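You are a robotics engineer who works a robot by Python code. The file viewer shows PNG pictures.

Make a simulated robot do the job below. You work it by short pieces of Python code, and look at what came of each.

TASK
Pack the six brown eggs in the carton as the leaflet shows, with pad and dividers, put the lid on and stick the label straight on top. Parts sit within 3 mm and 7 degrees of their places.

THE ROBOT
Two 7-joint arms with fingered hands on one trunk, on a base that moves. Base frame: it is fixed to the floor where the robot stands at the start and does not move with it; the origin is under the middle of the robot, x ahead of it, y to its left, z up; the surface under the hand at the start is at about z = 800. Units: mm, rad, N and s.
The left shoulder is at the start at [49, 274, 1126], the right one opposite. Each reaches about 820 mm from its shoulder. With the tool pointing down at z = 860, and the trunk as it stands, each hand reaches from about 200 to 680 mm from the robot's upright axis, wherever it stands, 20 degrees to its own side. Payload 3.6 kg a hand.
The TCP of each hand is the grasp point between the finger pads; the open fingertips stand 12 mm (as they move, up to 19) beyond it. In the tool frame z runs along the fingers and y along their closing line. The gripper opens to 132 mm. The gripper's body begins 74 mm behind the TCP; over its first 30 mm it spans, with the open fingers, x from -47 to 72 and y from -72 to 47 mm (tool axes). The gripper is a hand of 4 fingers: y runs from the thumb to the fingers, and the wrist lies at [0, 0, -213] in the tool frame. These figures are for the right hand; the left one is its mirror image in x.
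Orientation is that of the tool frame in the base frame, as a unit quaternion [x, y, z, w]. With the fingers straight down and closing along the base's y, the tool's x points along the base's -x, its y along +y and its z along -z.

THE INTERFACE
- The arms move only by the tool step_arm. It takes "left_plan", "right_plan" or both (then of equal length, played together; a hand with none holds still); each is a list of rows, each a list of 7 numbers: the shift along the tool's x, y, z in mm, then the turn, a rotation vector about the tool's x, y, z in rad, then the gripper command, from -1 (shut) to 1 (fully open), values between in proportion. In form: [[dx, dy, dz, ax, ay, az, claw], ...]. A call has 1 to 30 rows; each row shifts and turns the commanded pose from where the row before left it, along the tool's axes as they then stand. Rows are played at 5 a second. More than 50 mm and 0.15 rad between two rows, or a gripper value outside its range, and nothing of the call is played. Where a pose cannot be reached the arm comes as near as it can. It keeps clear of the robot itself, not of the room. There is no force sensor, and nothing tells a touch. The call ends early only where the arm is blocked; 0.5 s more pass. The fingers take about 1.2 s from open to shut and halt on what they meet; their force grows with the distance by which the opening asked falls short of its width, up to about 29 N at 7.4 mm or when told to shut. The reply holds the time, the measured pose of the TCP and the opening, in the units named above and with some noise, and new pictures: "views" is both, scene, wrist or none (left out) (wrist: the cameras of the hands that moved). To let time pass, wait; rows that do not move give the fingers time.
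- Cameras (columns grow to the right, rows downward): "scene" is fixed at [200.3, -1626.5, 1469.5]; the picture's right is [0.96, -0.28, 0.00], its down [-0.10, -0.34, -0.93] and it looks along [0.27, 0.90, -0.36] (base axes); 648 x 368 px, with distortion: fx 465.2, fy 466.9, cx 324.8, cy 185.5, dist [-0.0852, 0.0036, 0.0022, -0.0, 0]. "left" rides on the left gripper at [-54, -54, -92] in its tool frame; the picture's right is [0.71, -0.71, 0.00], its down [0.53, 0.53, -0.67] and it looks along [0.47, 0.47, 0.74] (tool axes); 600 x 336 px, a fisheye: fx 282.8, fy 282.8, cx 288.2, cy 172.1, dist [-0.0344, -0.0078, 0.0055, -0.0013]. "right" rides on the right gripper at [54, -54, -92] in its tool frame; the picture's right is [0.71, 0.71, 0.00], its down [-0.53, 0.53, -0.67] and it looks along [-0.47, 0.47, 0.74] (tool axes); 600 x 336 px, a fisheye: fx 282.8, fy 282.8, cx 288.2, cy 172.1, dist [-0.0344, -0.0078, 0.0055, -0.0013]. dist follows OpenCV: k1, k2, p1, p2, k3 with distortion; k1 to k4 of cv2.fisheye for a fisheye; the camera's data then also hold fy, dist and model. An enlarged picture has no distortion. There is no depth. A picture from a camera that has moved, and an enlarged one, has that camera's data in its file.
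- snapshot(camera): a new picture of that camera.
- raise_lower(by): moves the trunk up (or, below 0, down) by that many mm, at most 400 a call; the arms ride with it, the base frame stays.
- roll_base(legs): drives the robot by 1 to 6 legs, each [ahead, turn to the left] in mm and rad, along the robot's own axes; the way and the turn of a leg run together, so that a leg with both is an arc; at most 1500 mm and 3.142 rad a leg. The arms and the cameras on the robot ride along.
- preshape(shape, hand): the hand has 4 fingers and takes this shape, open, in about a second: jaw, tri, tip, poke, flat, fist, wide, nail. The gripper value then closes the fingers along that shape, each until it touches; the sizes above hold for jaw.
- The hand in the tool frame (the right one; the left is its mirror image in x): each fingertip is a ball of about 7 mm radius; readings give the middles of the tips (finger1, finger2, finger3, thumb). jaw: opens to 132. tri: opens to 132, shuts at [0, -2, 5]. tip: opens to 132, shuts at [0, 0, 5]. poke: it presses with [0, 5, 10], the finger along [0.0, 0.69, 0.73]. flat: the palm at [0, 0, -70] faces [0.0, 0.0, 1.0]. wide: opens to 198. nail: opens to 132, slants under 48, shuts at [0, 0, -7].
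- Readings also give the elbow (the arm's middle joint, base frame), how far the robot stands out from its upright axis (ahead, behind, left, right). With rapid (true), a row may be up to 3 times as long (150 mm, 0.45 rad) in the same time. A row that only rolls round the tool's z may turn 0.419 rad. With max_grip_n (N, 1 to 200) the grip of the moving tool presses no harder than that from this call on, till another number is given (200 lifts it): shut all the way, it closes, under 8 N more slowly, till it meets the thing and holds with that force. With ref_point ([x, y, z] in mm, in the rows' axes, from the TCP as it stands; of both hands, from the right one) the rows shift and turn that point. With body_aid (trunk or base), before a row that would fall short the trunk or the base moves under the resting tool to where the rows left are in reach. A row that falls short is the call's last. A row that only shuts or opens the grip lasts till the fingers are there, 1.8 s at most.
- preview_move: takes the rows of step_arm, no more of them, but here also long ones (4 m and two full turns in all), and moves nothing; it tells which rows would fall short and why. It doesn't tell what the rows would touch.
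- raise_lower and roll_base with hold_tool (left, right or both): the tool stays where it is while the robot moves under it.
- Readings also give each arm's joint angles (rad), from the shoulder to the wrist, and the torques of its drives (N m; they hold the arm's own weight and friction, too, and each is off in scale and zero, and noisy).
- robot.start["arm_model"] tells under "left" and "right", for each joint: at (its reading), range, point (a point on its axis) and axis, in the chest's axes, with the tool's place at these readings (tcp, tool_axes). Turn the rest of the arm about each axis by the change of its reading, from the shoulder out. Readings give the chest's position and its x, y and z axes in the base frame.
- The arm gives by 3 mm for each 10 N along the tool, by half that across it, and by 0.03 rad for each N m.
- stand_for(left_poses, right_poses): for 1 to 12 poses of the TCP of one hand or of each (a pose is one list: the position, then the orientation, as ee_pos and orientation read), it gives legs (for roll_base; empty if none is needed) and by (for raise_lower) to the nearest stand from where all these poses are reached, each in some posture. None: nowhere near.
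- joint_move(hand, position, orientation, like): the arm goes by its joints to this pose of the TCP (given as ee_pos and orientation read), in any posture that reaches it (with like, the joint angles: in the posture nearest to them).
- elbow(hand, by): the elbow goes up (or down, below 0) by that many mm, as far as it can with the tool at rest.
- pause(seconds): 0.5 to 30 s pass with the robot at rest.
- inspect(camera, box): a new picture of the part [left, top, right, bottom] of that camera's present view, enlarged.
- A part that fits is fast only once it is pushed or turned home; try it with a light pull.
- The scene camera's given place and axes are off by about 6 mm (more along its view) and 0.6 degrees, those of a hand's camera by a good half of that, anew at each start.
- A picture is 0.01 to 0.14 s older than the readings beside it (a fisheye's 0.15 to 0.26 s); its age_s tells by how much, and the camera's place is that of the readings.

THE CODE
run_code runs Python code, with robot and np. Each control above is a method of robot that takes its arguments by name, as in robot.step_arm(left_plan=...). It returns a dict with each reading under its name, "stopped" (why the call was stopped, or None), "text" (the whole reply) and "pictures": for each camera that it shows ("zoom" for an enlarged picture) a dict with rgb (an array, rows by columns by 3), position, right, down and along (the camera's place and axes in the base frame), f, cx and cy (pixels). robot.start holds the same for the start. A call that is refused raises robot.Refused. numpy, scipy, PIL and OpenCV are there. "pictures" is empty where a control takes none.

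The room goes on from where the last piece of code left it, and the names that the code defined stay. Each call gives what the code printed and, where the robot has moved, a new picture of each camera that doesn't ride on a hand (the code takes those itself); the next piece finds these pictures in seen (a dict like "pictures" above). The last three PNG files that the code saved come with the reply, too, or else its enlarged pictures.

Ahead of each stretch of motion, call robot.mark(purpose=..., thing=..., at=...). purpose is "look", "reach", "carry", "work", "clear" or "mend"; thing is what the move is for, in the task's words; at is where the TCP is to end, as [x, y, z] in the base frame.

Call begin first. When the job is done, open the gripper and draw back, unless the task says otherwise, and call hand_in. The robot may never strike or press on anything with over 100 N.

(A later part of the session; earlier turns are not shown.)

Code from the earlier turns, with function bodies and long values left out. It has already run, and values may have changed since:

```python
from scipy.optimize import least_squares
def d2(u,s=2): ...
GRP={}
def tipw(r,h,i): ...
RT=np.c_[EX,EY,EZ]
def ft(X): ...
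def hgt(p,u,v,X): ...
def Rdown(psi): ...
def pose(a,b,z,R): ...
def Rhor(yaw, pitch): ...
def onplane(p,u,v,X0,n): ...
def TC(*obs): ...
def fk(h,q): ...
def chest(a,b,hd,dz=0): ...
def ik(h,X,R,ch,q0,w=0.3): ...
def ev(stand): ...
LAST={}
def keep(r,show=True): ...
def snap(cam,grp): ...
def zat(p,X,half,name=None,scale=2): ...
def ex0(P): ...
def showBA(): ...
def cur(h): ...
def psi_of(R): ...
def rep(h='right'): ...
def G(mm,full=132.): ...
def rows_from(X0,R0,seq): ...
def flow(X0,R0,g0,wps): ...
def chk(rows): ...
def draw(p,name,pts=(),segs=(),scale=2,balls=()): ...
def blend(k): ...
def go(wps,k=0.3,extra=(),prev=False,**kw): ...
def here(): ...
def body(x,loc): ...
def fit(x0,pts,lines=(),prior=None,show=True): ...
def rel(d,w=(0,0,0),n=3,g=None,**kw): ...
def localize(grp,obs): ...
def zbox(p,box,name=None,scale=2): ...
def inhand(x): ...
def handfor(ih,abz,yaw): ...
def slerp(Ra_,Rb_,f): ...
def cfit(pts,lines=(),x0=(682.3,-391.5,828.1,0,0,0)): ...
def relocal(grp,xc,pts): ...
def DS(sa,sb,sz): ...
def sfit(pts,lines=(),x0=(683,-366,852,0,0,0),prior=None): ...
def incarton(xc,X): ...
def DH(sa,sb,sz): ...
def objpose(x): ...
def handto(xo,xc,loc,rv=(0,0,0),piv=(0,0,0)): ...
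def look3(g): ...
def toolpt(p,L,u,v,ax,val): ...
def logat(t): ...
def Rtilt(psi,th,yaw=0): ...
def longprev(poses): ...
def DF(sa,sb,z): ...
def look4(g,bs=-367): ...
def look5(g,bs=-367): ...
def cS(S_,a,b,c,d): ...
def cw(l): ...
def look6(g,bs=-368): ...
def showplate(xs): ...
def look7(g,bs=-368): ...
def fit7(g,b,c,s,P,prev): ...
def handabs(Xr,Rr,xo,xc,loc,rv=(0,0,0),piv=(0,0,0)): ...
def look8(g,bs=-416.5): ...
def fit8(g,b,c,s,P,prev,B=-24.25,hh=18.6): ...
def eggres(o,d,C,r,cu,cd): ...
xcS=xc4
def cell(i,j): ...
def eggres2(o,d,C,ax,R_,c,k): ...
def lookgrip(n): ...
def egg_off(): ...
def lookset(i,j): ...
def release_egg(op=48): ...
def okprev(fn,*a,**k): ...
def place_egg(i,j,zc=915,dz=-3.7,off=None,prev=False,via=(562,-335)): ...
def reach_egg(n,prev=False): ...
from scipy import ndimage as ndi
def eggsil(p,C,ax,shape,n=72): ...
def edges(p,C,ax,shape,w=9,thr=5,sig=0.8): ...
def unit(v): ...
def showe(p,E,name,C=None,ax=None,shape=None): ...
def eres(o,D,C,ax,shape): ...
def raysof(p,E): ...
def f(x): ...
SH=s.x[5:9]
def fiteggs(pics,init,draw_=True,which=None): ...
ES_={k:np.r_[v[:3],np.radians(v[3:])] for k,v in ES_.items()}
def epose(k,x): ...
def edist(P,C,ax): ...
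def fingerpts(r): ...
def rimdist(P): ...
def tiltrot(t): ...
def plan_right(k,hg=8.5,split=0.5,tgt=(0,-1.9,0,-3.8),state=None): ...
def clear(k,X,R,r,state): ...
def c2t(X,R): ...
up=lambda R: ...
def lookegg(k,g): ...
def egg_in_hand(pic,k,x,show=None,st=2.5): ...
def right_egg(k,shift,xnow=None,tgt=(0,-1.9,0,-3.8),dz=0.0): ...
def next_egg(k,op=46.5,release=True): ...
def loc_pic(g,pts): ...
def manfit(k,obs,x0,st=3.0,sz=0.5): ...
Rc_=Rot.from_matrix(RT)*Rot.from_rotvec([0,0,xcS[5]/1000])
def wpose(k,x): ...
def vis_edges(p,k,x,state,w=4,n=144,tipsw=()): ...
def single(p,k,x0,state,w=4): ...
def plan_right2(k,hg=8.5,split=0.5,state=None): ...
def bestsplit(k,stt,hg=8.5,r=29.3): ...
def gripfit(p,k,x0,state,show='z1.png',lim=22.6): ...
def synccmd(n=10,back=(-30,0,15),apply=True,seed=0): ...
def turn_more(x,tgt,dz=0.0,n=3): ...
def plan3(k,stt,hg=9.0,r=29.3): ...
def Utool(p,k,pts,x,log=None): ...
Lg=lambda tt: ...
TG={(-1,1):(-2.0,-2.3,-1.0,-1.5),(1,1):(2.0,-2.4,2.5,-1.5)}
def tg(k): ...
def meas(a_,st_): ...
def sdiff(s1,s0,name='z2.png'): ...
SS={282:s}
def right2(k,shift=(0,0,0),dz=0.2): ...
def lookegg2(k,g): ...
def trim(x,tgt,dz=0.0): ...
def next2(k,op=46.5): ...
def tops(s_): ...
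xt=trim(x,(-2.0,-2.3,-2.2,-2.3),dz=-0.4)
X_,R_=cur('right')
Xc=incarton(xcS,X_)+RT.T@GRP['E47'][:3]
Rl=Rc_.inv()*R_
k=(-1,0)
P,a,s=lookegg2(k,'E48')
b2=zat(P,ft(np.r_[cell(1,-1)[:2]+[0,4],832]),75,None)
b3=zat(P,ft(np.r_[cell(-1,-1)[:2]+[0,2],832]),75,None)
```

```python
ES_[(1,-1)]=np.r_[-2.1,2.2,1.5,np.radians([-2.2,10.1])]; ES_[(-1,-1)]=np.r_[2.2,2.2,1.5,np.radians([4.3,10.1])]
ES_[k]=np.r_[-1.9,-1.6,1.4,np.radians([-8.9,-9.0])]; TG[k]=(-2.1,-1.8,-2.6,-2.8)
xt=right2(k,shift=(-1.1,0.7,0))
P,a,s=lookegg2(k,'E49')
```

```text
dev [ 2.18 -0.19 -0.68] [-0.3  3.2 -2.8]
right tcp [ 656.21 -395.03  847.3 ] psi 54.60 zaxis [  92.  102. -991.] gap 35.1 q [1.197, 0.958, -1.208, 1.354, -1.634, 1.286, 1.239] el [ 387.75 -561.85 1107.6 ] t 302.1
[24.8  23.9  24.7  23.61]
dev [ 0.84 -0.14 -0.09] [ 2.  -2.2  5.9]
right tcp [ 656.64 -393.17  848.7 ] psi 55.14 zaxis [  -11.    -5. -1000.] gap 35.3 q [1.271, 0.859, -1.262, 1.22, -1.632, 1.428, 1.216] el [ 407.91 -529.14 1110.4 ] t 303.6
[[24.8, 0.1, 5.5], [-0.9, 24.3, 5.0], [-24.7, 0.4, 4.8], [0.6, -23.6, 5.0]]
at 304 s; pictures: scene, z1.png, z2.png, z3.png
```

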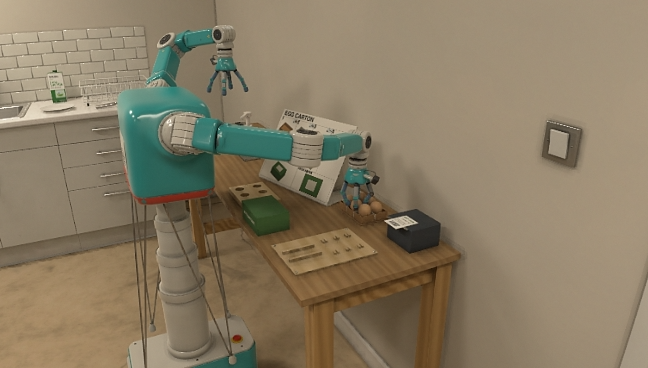

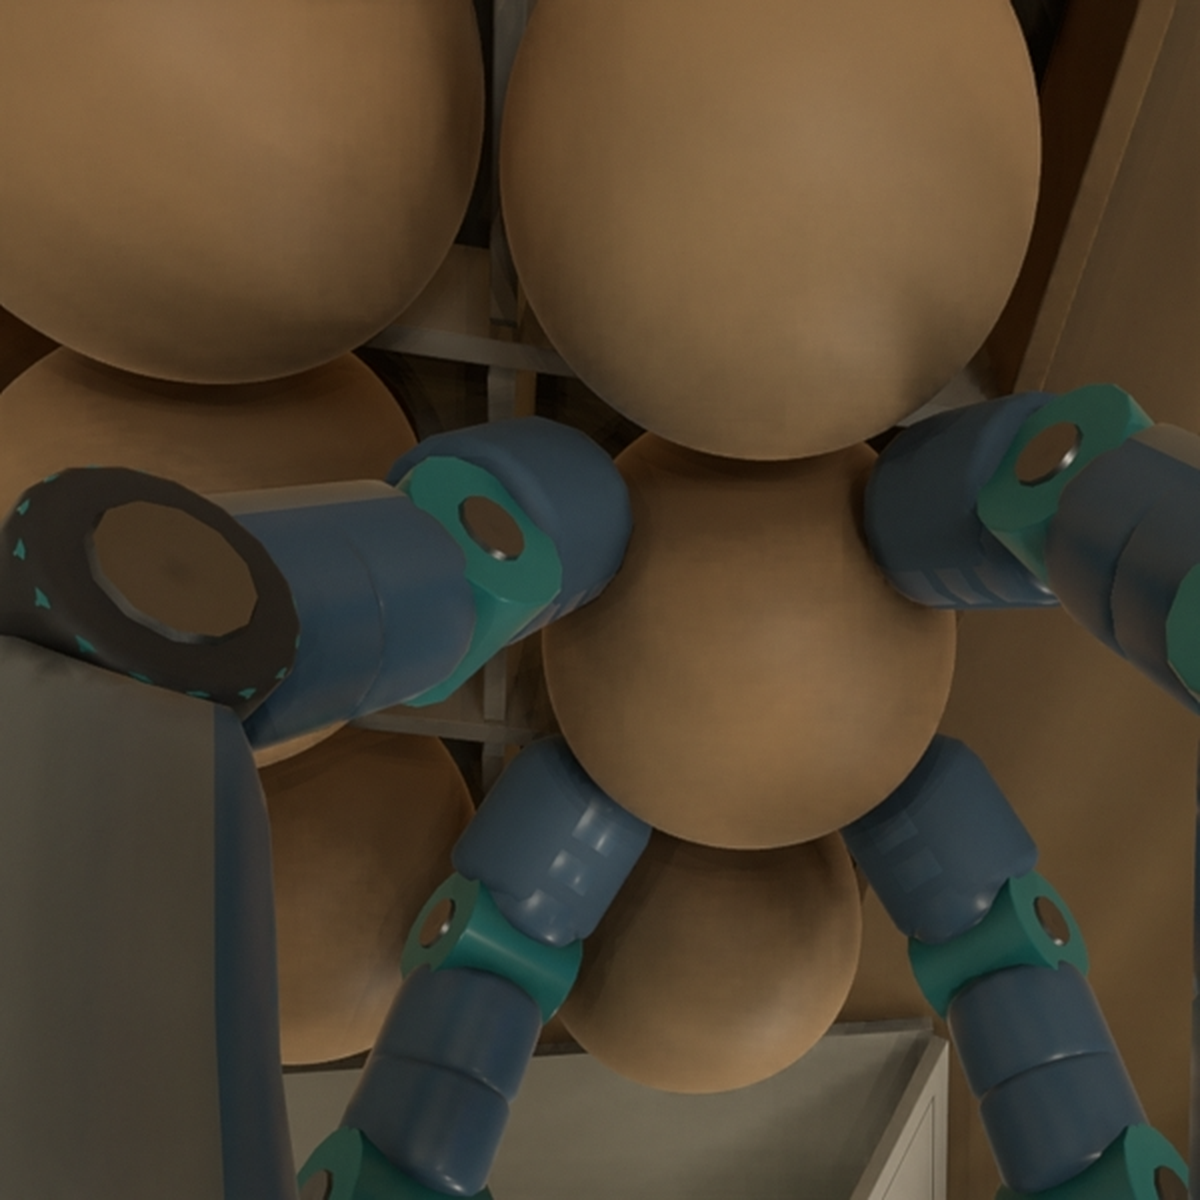

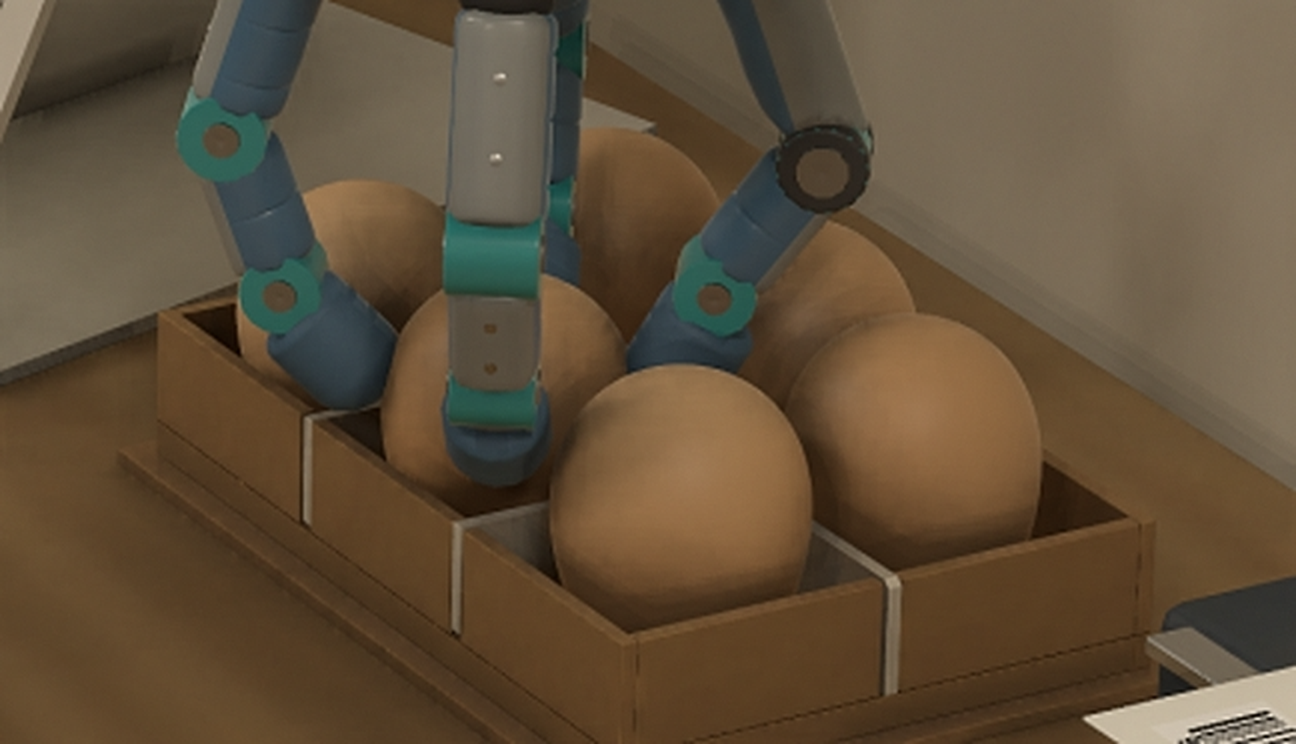

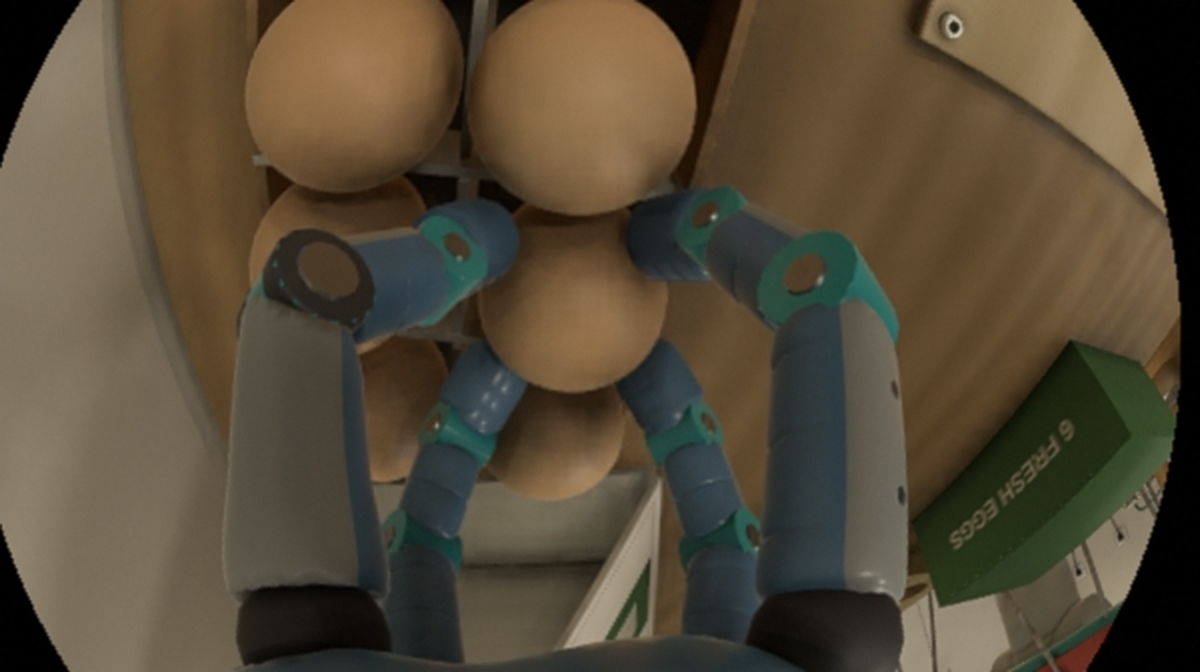

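```python
loc_pic('E49',[(a,502,353,(0,-24.05,0)),(a,495,731,(0,24.25,0)),(P,253,160,(50.15,-24.05,0))])
def gripfit2(p,k,x0,state,show='z1.png',lim=22.6,rt=9.8):
    tw=[tipw(LAST,'right',i) for i in (0,3)]; x=np.r_[x0,0]
    for it in range(3):
        e,o,D=vis_edges(p,k,x[:5],state,w=[8,5,3][it],n=288); ok=np.ones(len(e),bool)
        for T_ in tw: ok&=np.linalg.norm(np.cross(D,T_-o),axis=1)>rt
        s=least_squares(lambda x:np.r_[(eres(o,D[ok],*wpose(k,x),SH)-x[5])/.1,(x[3:5]-x0[3:])/np.radians(4),(x[:2]-x0[:2])/1.5,(x[2]-x0[2])/.7,x[5]/.05],x,loss='cauchy',x_scale=[1,1,1,.05,.05,.1]); x=s.x
    print(k,'off',x[:3].round(2),'tilt',np.degrees(x[3:5]).round(1),'sd',np.degrees(np.sqrt(np.diag(np.linalg.pinv(s.jac.T@s.jac))[3:5])).round(1),'n',ok.sum())
    if show: showe(p,e[ok],show,*wpose(k,x[:5]),SH[:3])
    return x[:5]
b=zat(P,ft(np.r_[cell(*k)[:2]-2,833]),62,None)
x=gripfit2(b,k,xt,ES_)
x2=gripfit2(a,k,np.r_[xt[:3],np.radians([-5,-6])],ES_,show=None)
```

```text
loc [ 0.6   0.65  0.47  1.02 -0.27 -0.48] [ 0.  -0.4 -1.4  1.5  1.3  0.2]
(-1, 0) off [-5.61  0.62  1.17] tilt [32.7 -4.2] sd [2.9 4.1] n 68
(-1, 0) off [-2.45 -1.91  3.56] tilt [ 1.4 -1.9] sd [2.  2.4] n 145
at 304 s; pictures: z1.png
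```

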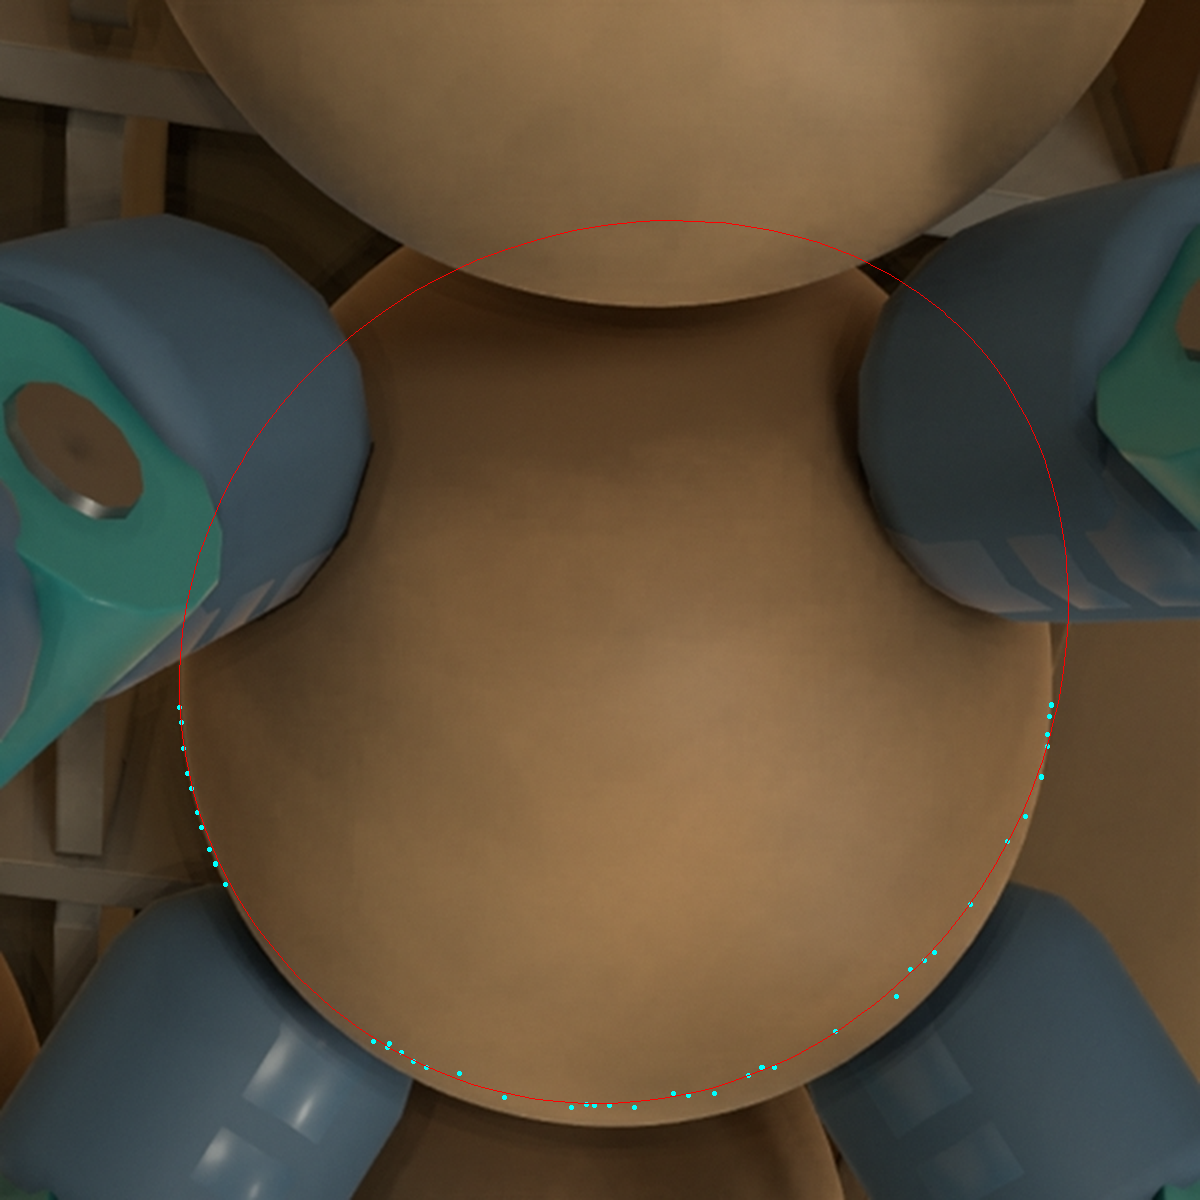

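```python
def snap_pts(p,pts,cen,w=4):
    im=p['rgb'].astype(float); im=np.stack([ndi.gaussian_filter(im[...,i],0.8) for i in range(3)],-1); t=np.arange(-w,w+.01,.1); out=[]
    for u in pts:
        u=np.array([d2(u[0]),d2(u[1])]); nn=unit(u-np.array(cen)/2); xy=u+t[:,None]*nn
        pr=np.stack([ndi.map_coordinates(im[...,i],[xy[:,1],xy[:,0]],order=2) for i in range(3)],-1); g=-np.gradient(pr[:,0]); out.append(xy[g.argmax()])
    return np.array(out)
def gripfit3(p,k,x0,state,man,cen,show='z1.png',rt=9.8):
    tw=[tipw(LAST,'right',i) for i in (0,3)]; x=np.r_[x0,0]; m=snap_pts(p,man,cen)
    for it in range(3):
        e,o,D=vis_edges(p,k,x[:5],state,w=[8,5,3][it],n=144); ok=np.ones(len(e),bool)
        for T_ in tw: ok&=np.linalg.norm(np.cross(D,T_-o),axis=1)>rt
        e=np.vstack([e[ok],m]); o,D=raysof(p,e)
        s=least_squares(lambda x:np.r_[(eres(o,D,*wpose(k,x),SH)-x[5])/.08,(x[3:5]-x0[3:])/np.radians(6),(x[:2]-x0[:2])/1.5,(x[2]-x0[2])/1.0,x[5]/.05],x,loss='soft_l1',x_scale=[1,1,1,.05,.05,.1]); x=s.x
    print(k,'off',x[:3].round(2),'tilt',np.degrees(x[3:5]).round(1),'sd',np.degrees(np.sqrt(np.diag(np.linalg.pinv(s.jac.T@s.jac))[3:5])).round(1),'n',len(e))
    if show: showe(p,e,show,*wpose(k,x[:5]),SH[:3])
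    return x[:5]
x=gripfit3(b,k,np.r_[x2[:3],np.radians([-1,-3])],ES_,[(342,294),(356,282),(370,271),(384,262),(396,254),(866,274),(874,281),(882,288)],(615,680))
```

```text
(-1, 0) off [-2.46 -1.82  3.58] tilt [ 1.  -2.3] sd [0.3 0.5] n 81
at 304 s; pictures: z1.png
```

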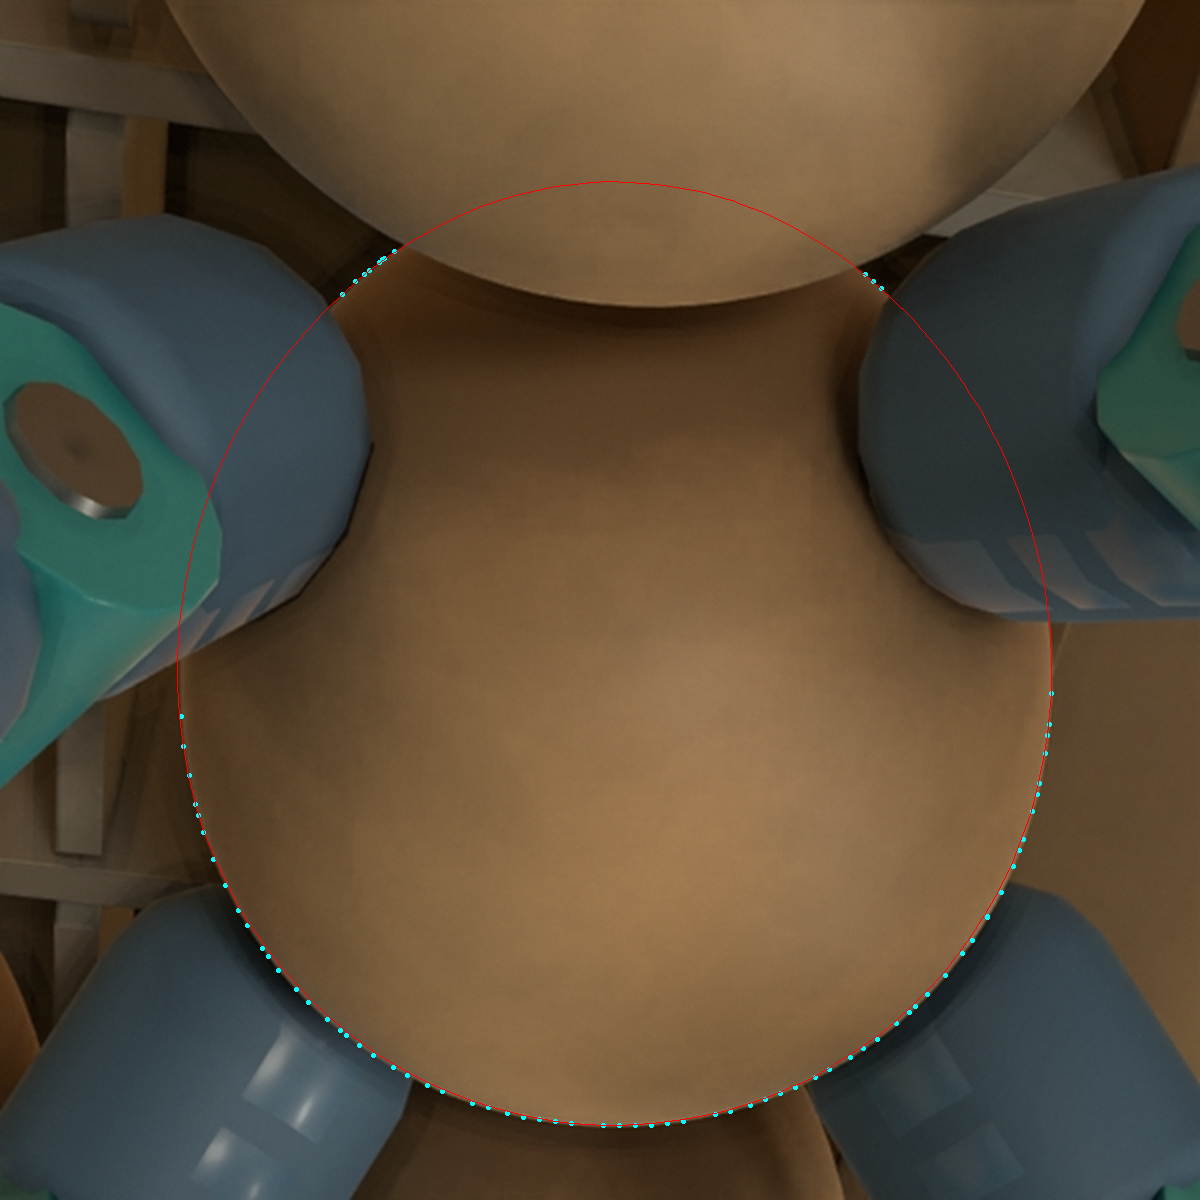

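```python
xt=trim(x,(-2.2,-1.5,-2.6,-4.6),dz=-1.3)
P,a,s=lookegg2(k,'E50'); b=zat(P,ft(np.r_[cell(*k)[:2]-2,833]),62,'z3.png')
```

```text
dev [ 0.09 -0.32  0.85] [ 1.9 -4.4  4.1]
right tcp [ 655.01 -393.8   848.3 ] psi 55.01 zaxis [  54.   37. -998.] gap 35.7 q [1.237, 0.913, -1.241, 1.309, -1.651, 1.354, 1.248] el [ 395.9  -545.51 1109.4 ] t 304.5
at 305 s; pictures: scene, z1.png, z2.png, z3.png
```

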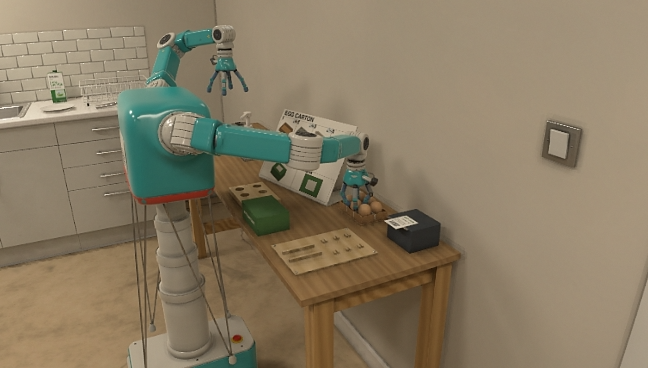

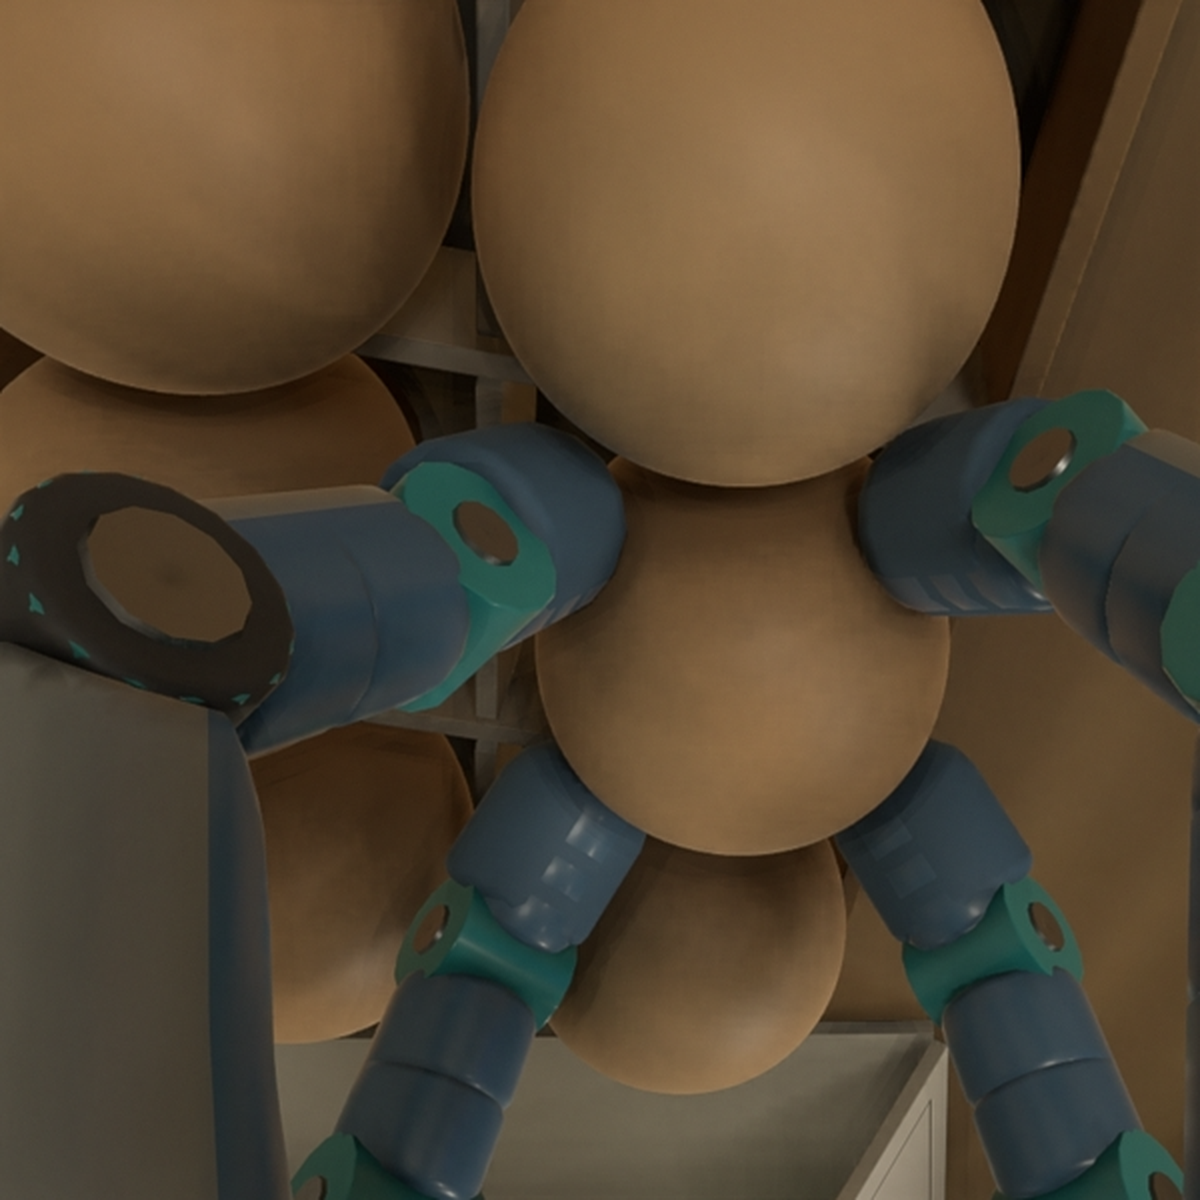

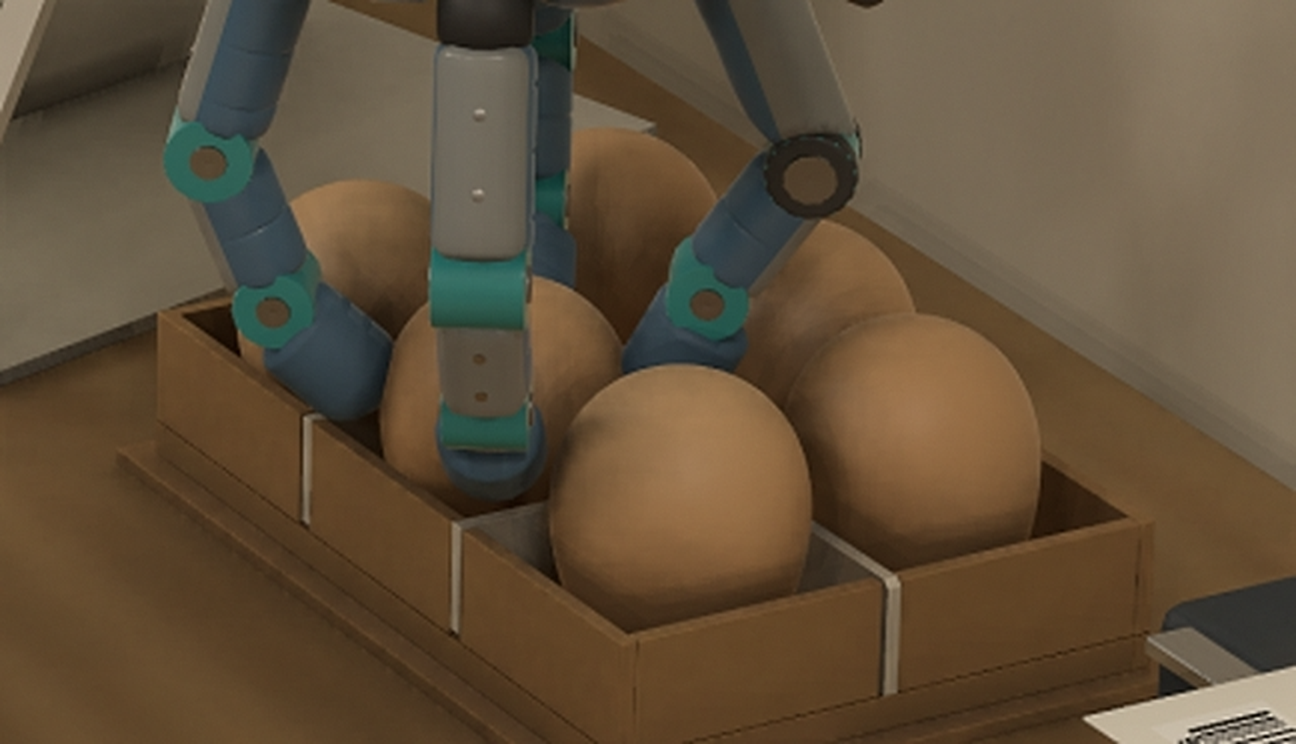

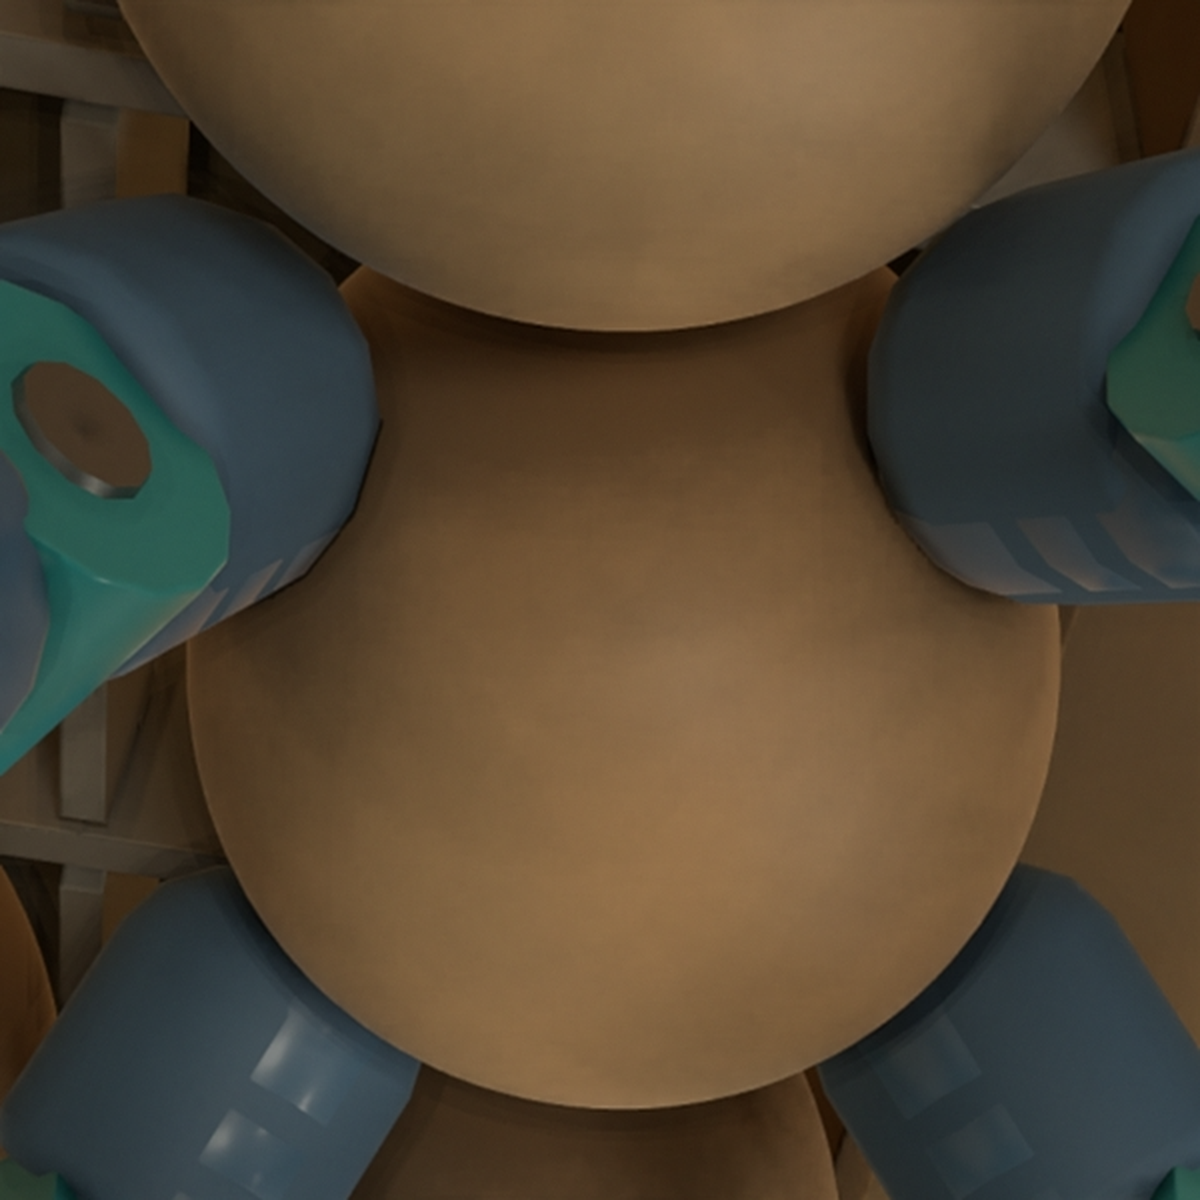

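```python
ES_[k]=np.r_[-2.3,-1.7,1.8,np.radians([-3,-3.5])]
k=(-1,1); ES_[k]=np.r_[-2.0,-1.9,1.5,np.radians([-7.8,-8.3])]; TG[k]=(-2.2,-2.1,-2.7,-4.2); plan3(k,ES_)
print(next2(k,op=46)); P,a,s=lookegg2(k,'E51'); print(tops(s))
```

```text
(-1, 1) clear 3.0 (0, np.float64(0.4), np.float64(0.5)) [[ 6.4 43.6  7.5  6.3  7.2 43.9  6.6  6.3]
 [ 6.2  7.7  9.9  7.7 10.   8.5  6.8  7.7]]
dev [0.46 0.63 0.75] [-1.5 -1.5  4.1]
right tcp [ 655.38 -392.85  848.2 ] psi 55.01 zaxis [  51.   34. -998.] gap 44.1 q [1.237, 0.911, -1.241, 1.307, -1.649, 1.356, 1.248] el [ 395.9  -545.51 1109.4 ] t 305.7
radii [29.7  28.91 29.   29.3 ]
dev [ 0.15  0.06 -0.09] [-1.9 -6.4  1.6]
right tcp [ 655.46 -346.06  848.2 ] psi 45.99 zaxis [  41.   34. -999.] gap 44.8 q [1.269, 0.817, -1.25, 1.293, -1.667, 1.379, 1.489] el [ 413.11 -517.97 1103.8 ] t 308.4
[[29.3, -0.6, 5.5], [-0.2, 29.7, 6.0], [-29.0, 0.4, 5.8], [-0.1, -30.3, 4.9]]
True
{(-1, 1): 90.37, (-1, 0): 135.89, (-1, -1): 185.29, (1, 1): 63.45, (1, 0): 108.12, (1, -1): 162.85}
at 308 s; pictures: scene, z1.png, z2.png, z3.png
```

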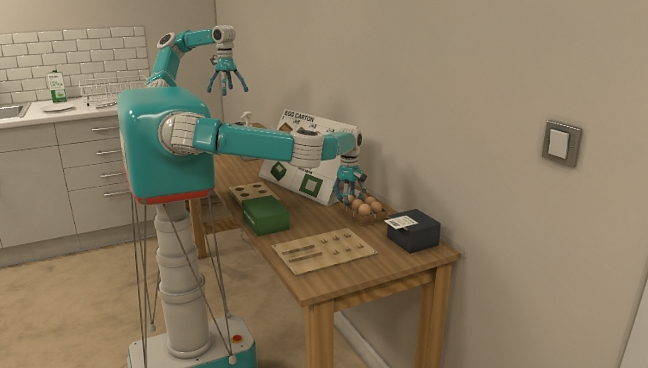

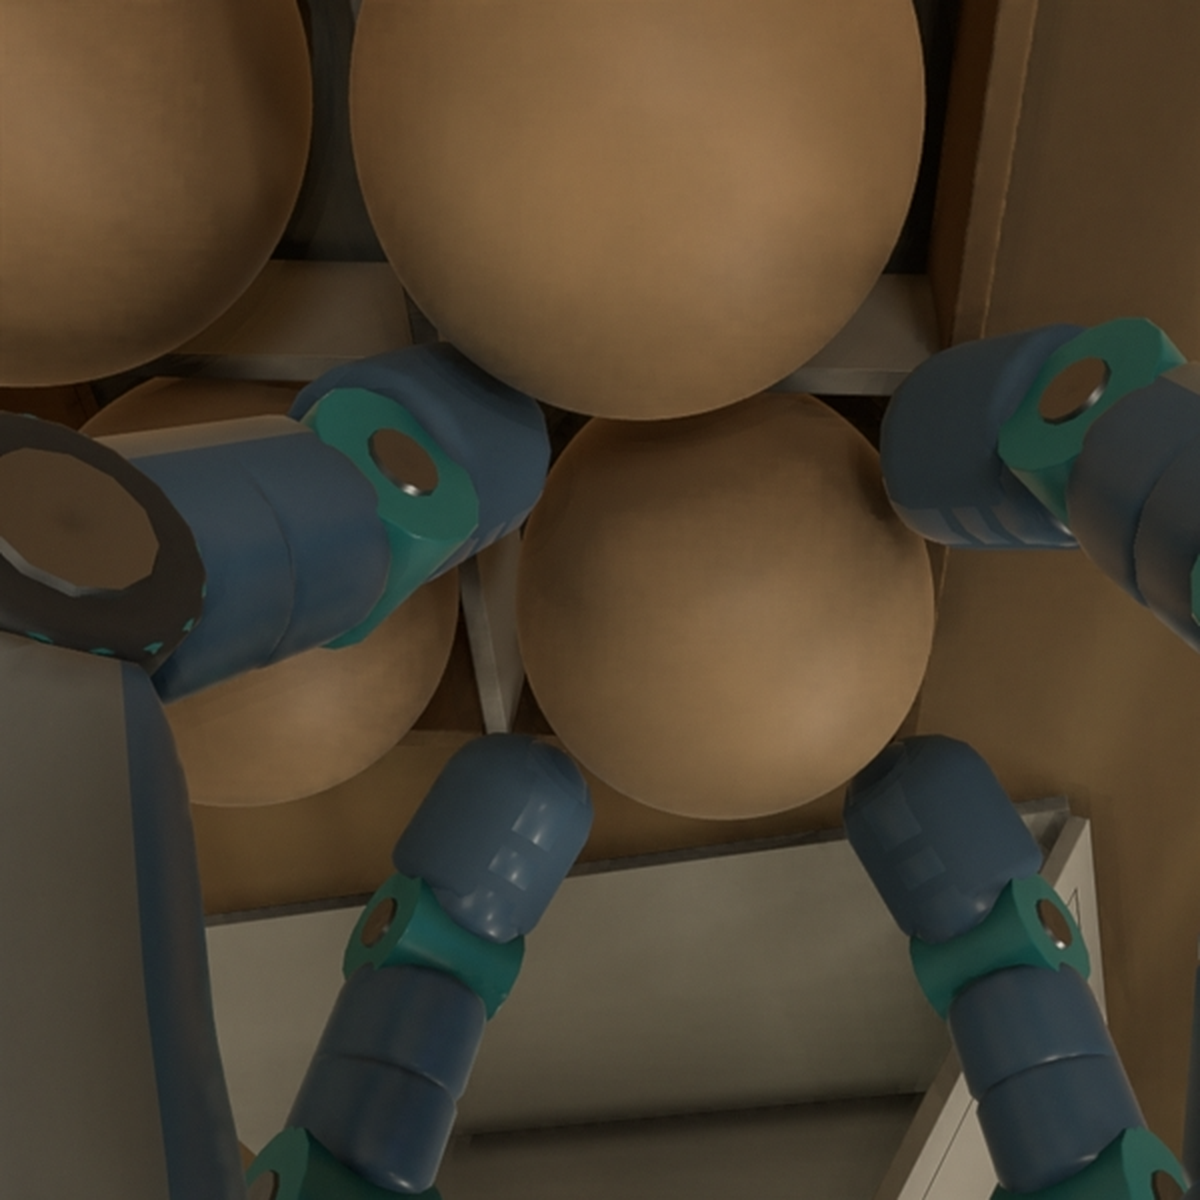

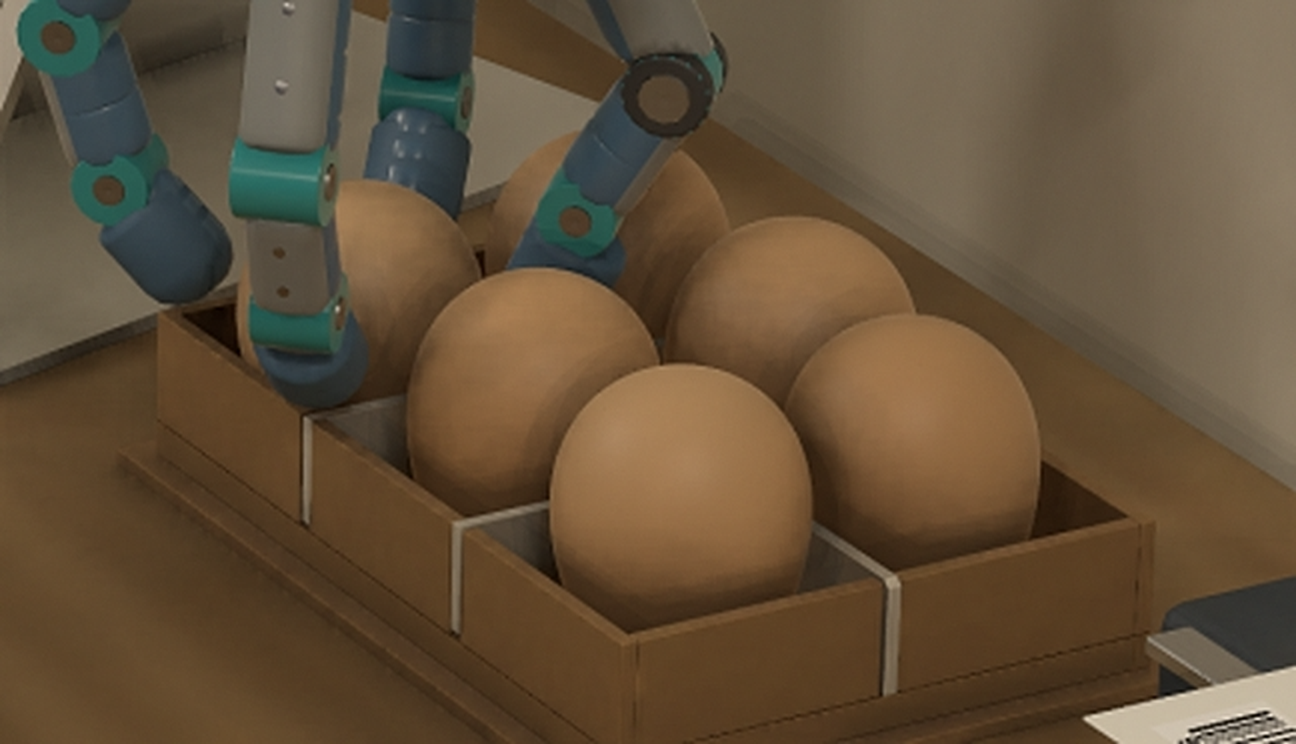

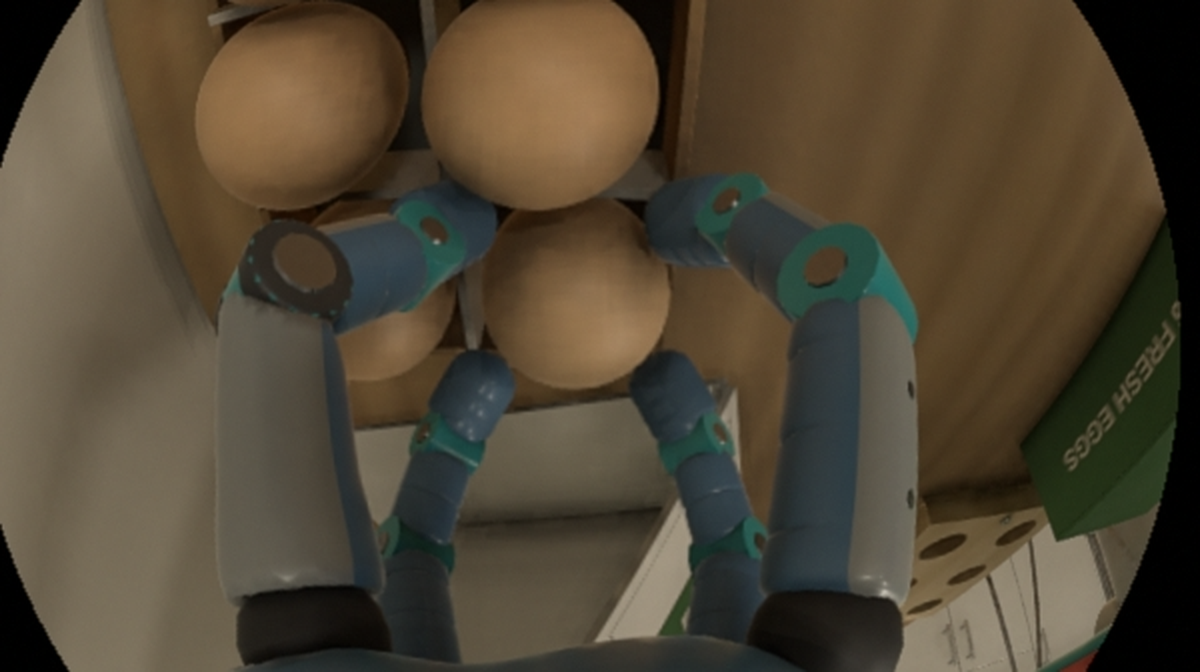

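```python
loc_pic('E51',[(P,208,21,(50.15,-24.05,0)),(a,497,738,(0,74.35,0)),(a,975,369,(-50.15,23.0,0))])
ES_[(-1,0)]=np.r_[2.2,-1.7,1.6,np.radians([7,-3.5])]
b2=zat(P,ft(np.r_[cell(1,0)[:2],832]),75,None); b3=zat(P,ft(np.r_[cell(-1,0)[:2]+[2,0],832]),75,None)
for kk,b_ in (((1,0),b2),((-1,0),b3)):
    xx=ES_[kk].copy()
    for it in range(2):
        r_=single(b_,kk,xx,ES_,w=9-4*it); xx=r_[0][:5]; print(kk,r_[0][:3].round(2),np.degrees(r_[0][3:5]).round(1),round(r_[0][5],2),r_[1].round(2),np.round(r_[3:7],1))
def tops2(s_,W):
    im=s_['rgb'].astype(float); out={}
    for kk,(u0,v0,hw) in W.items():
        vs=[]
        for u in range(int((u0-hw)/2),int((u0+hw)/2)):
            v=int(v0/2); col=im[v-4:v+6,u]; g=np.linalg.norm(np.diff(col,axis=0),axis=1); i=int(np.clip(g.argmax(),1,len(g)-2)); w=g[i-1:i+2]**2
            vs.append(v-4+0.5+(w@np.arange(i-1,i+2))/w.sum())
        out[kk]=round(float(np.mean(vs)),2)
    return out
for t_ in SS:
    if t_>295: print(t_,tops2(SS[t_],{(-1,-1):(681,365,26),(1,-1):(916,315,22),(-1,1):(368,180,22)}))
for kk in [(-1,-1),(1,-1),(-1,0)]:
    for t_ in (301.0,308.4):
        r_=single(SS[t_],kk,ES_[kk],ES_,w=6); print(t_,kk,r_[0][:3].round(2),np.round(r_[3:5],1))
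```

```text
loc [-1.01  0.49  0.15  0.87  0.59  0.35] [ 0.6 -1.3  1.   2.  -0.6 -0. ]
(1, 0) [ 2.36 -1.49  1.43] [ 4.5 -1.7] 0.05 [ 0.48 -0.88] [3.7 0.2 3.1 0.2]
(1, 0) [ 2.46 -1.44  1.25] [ 4.4 -1.7] 0.09 [ 0.48 -0.88] [3.6 0.2 3.1 0.2]
Traceback (most recent call last):
  File "code211", line 7, in <module>
    r_=single(b_,kk,xx,ES_,w=9-4*it); xx=r_[0][:5]; print(kk,r_[0][:3].round(2),np.degrees(r_[0][3:5]).round(1),round(r_[0][5],2),r_[1].round(2),np.round(r_[3:7],1))
  File "code149", line 23, in single
    e,o,D=vis_edges(p,k,x[:5],state,w=w-it)
          ~~~~~~~~~^^^^^^^^^^^^^^^^^^^^^^^^
  File "code149", line 11, in vis_edges
    e=np.array(out); o,D=raysof(p,e); P=o+(D@(C-o))[:,None]*D; ok=np.ones(len(e),bool)
                         ~~~~~~^^^^^
  File "code140", line 7, in raysof
    q=corr(p); rs=[ray(q,*e) for e in E]; return rs[0][0],np.array([unit(r_[1]) for r_ in rs])
                                                 ~~^^^
IndexError: list index out of range
at 308 s; pictures: 803_zoom.png, 804_zoom.png
```

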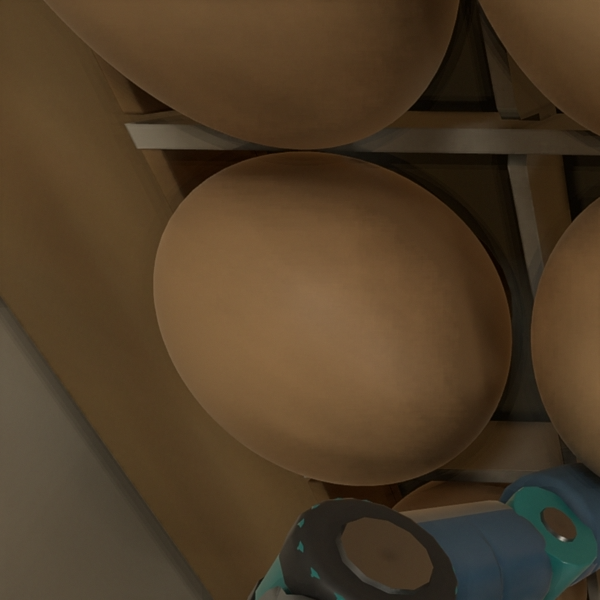

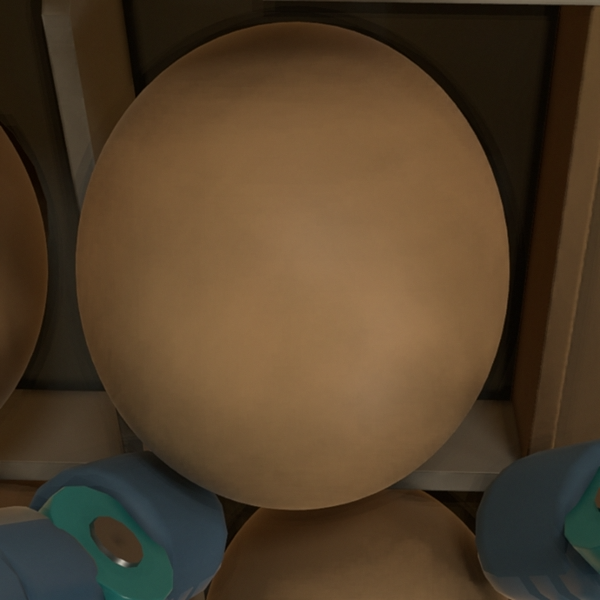

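```python
kk=(-1,0); xx=np.r_[2.3,2.3,1.6,np.radians([7,7])]
for it in range(3):
    r_=single(b3,kk,xx,ES_,w=14-4*it); xx=r_[0][:5]; print(kk,r_[0][:3].round(2),np.degrees(r_[0][3:5]).round(1),round(r_[0][5],2),r_[1].round(2),np.round(r_[3:7],1))
ES_[kk]=xx.copy(); ES_[(1,0)]=np.r_[2.3,-1.6,1.7,np.radians([4.4,-1.7])]
def tops2(s_,W):
    im=s_['rgb'].astype(float); out={}
    for kk,(u0,v0,hw) in W.items():
        vs=[]
        for u in range(int((u0-hw)/2),int((u0+hw)/2)):
            v=int(v0/2); col=im[v-4:v+6,u]; g=np.linalg.norm(np.diff(col,axis=0),axis=1); i=int(np.clip(g.argmax(),1,len(g)-2)); w=g[i-1:i+2]**2
            vs.append(v-4+0.5+(w@np.arange(i-1,i+2))/w.sum())
        out[kk]=round(float(np.mean(vs)),2)
    return out
for t_ in SS:
    if t_>295: print(t_,tops2(SS[t_],{(-1,-1):(681,365,26),(1,-1):(916,315,22),(-1,1):(368,180,22)}))
for kk in [(-1,-1),(1,-1)]:
    for t_ in (301.0,308.4):
        r_=single(SS[t_],kk,ES_[kk],ES_,w=6); print(t_,kk,r_[0][:3].round(2),np.round(r_[3:5],1))
```

```text
Traceback (most recent call last):
  File "code212", line 3, in <module>
    r_=single(b3,kk,xx,ES_,w=14-4*it); xx=r_[0][:5]; print(kk,r_[0][:3].round(2),np.degrees(r_[0][3:5]).round(1),round(r_[0][5],2),r_[1].round(2),np.round(r_[3:7],1))
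  File "code149", line 23, in single
    e,o,D=vis_edges(p,k,x[:5],state,w=w-it)
          ~~~~~~~~~^^^^^^^^^^^^^^^^^^^^^^^^
  File "code149", line 11, in vis_edges
    e=np.array(out); o,D=raysof(p,e); P=o+(D@(C-o))[:,None]*D; ok=np.ones(len(e),bool)
                         ~~~~~~^^^^^
  File "code140", line 7, in raysof
    q=corr(p); rs=[ray(q,*e) for e in E]; return rs[0][0],np.array([unit(r_[1]) for r_ in rs])
                                                 ~~^^^
IndexError: list index out of range
at 308 s; pictures: none, as the robot has not moved
```

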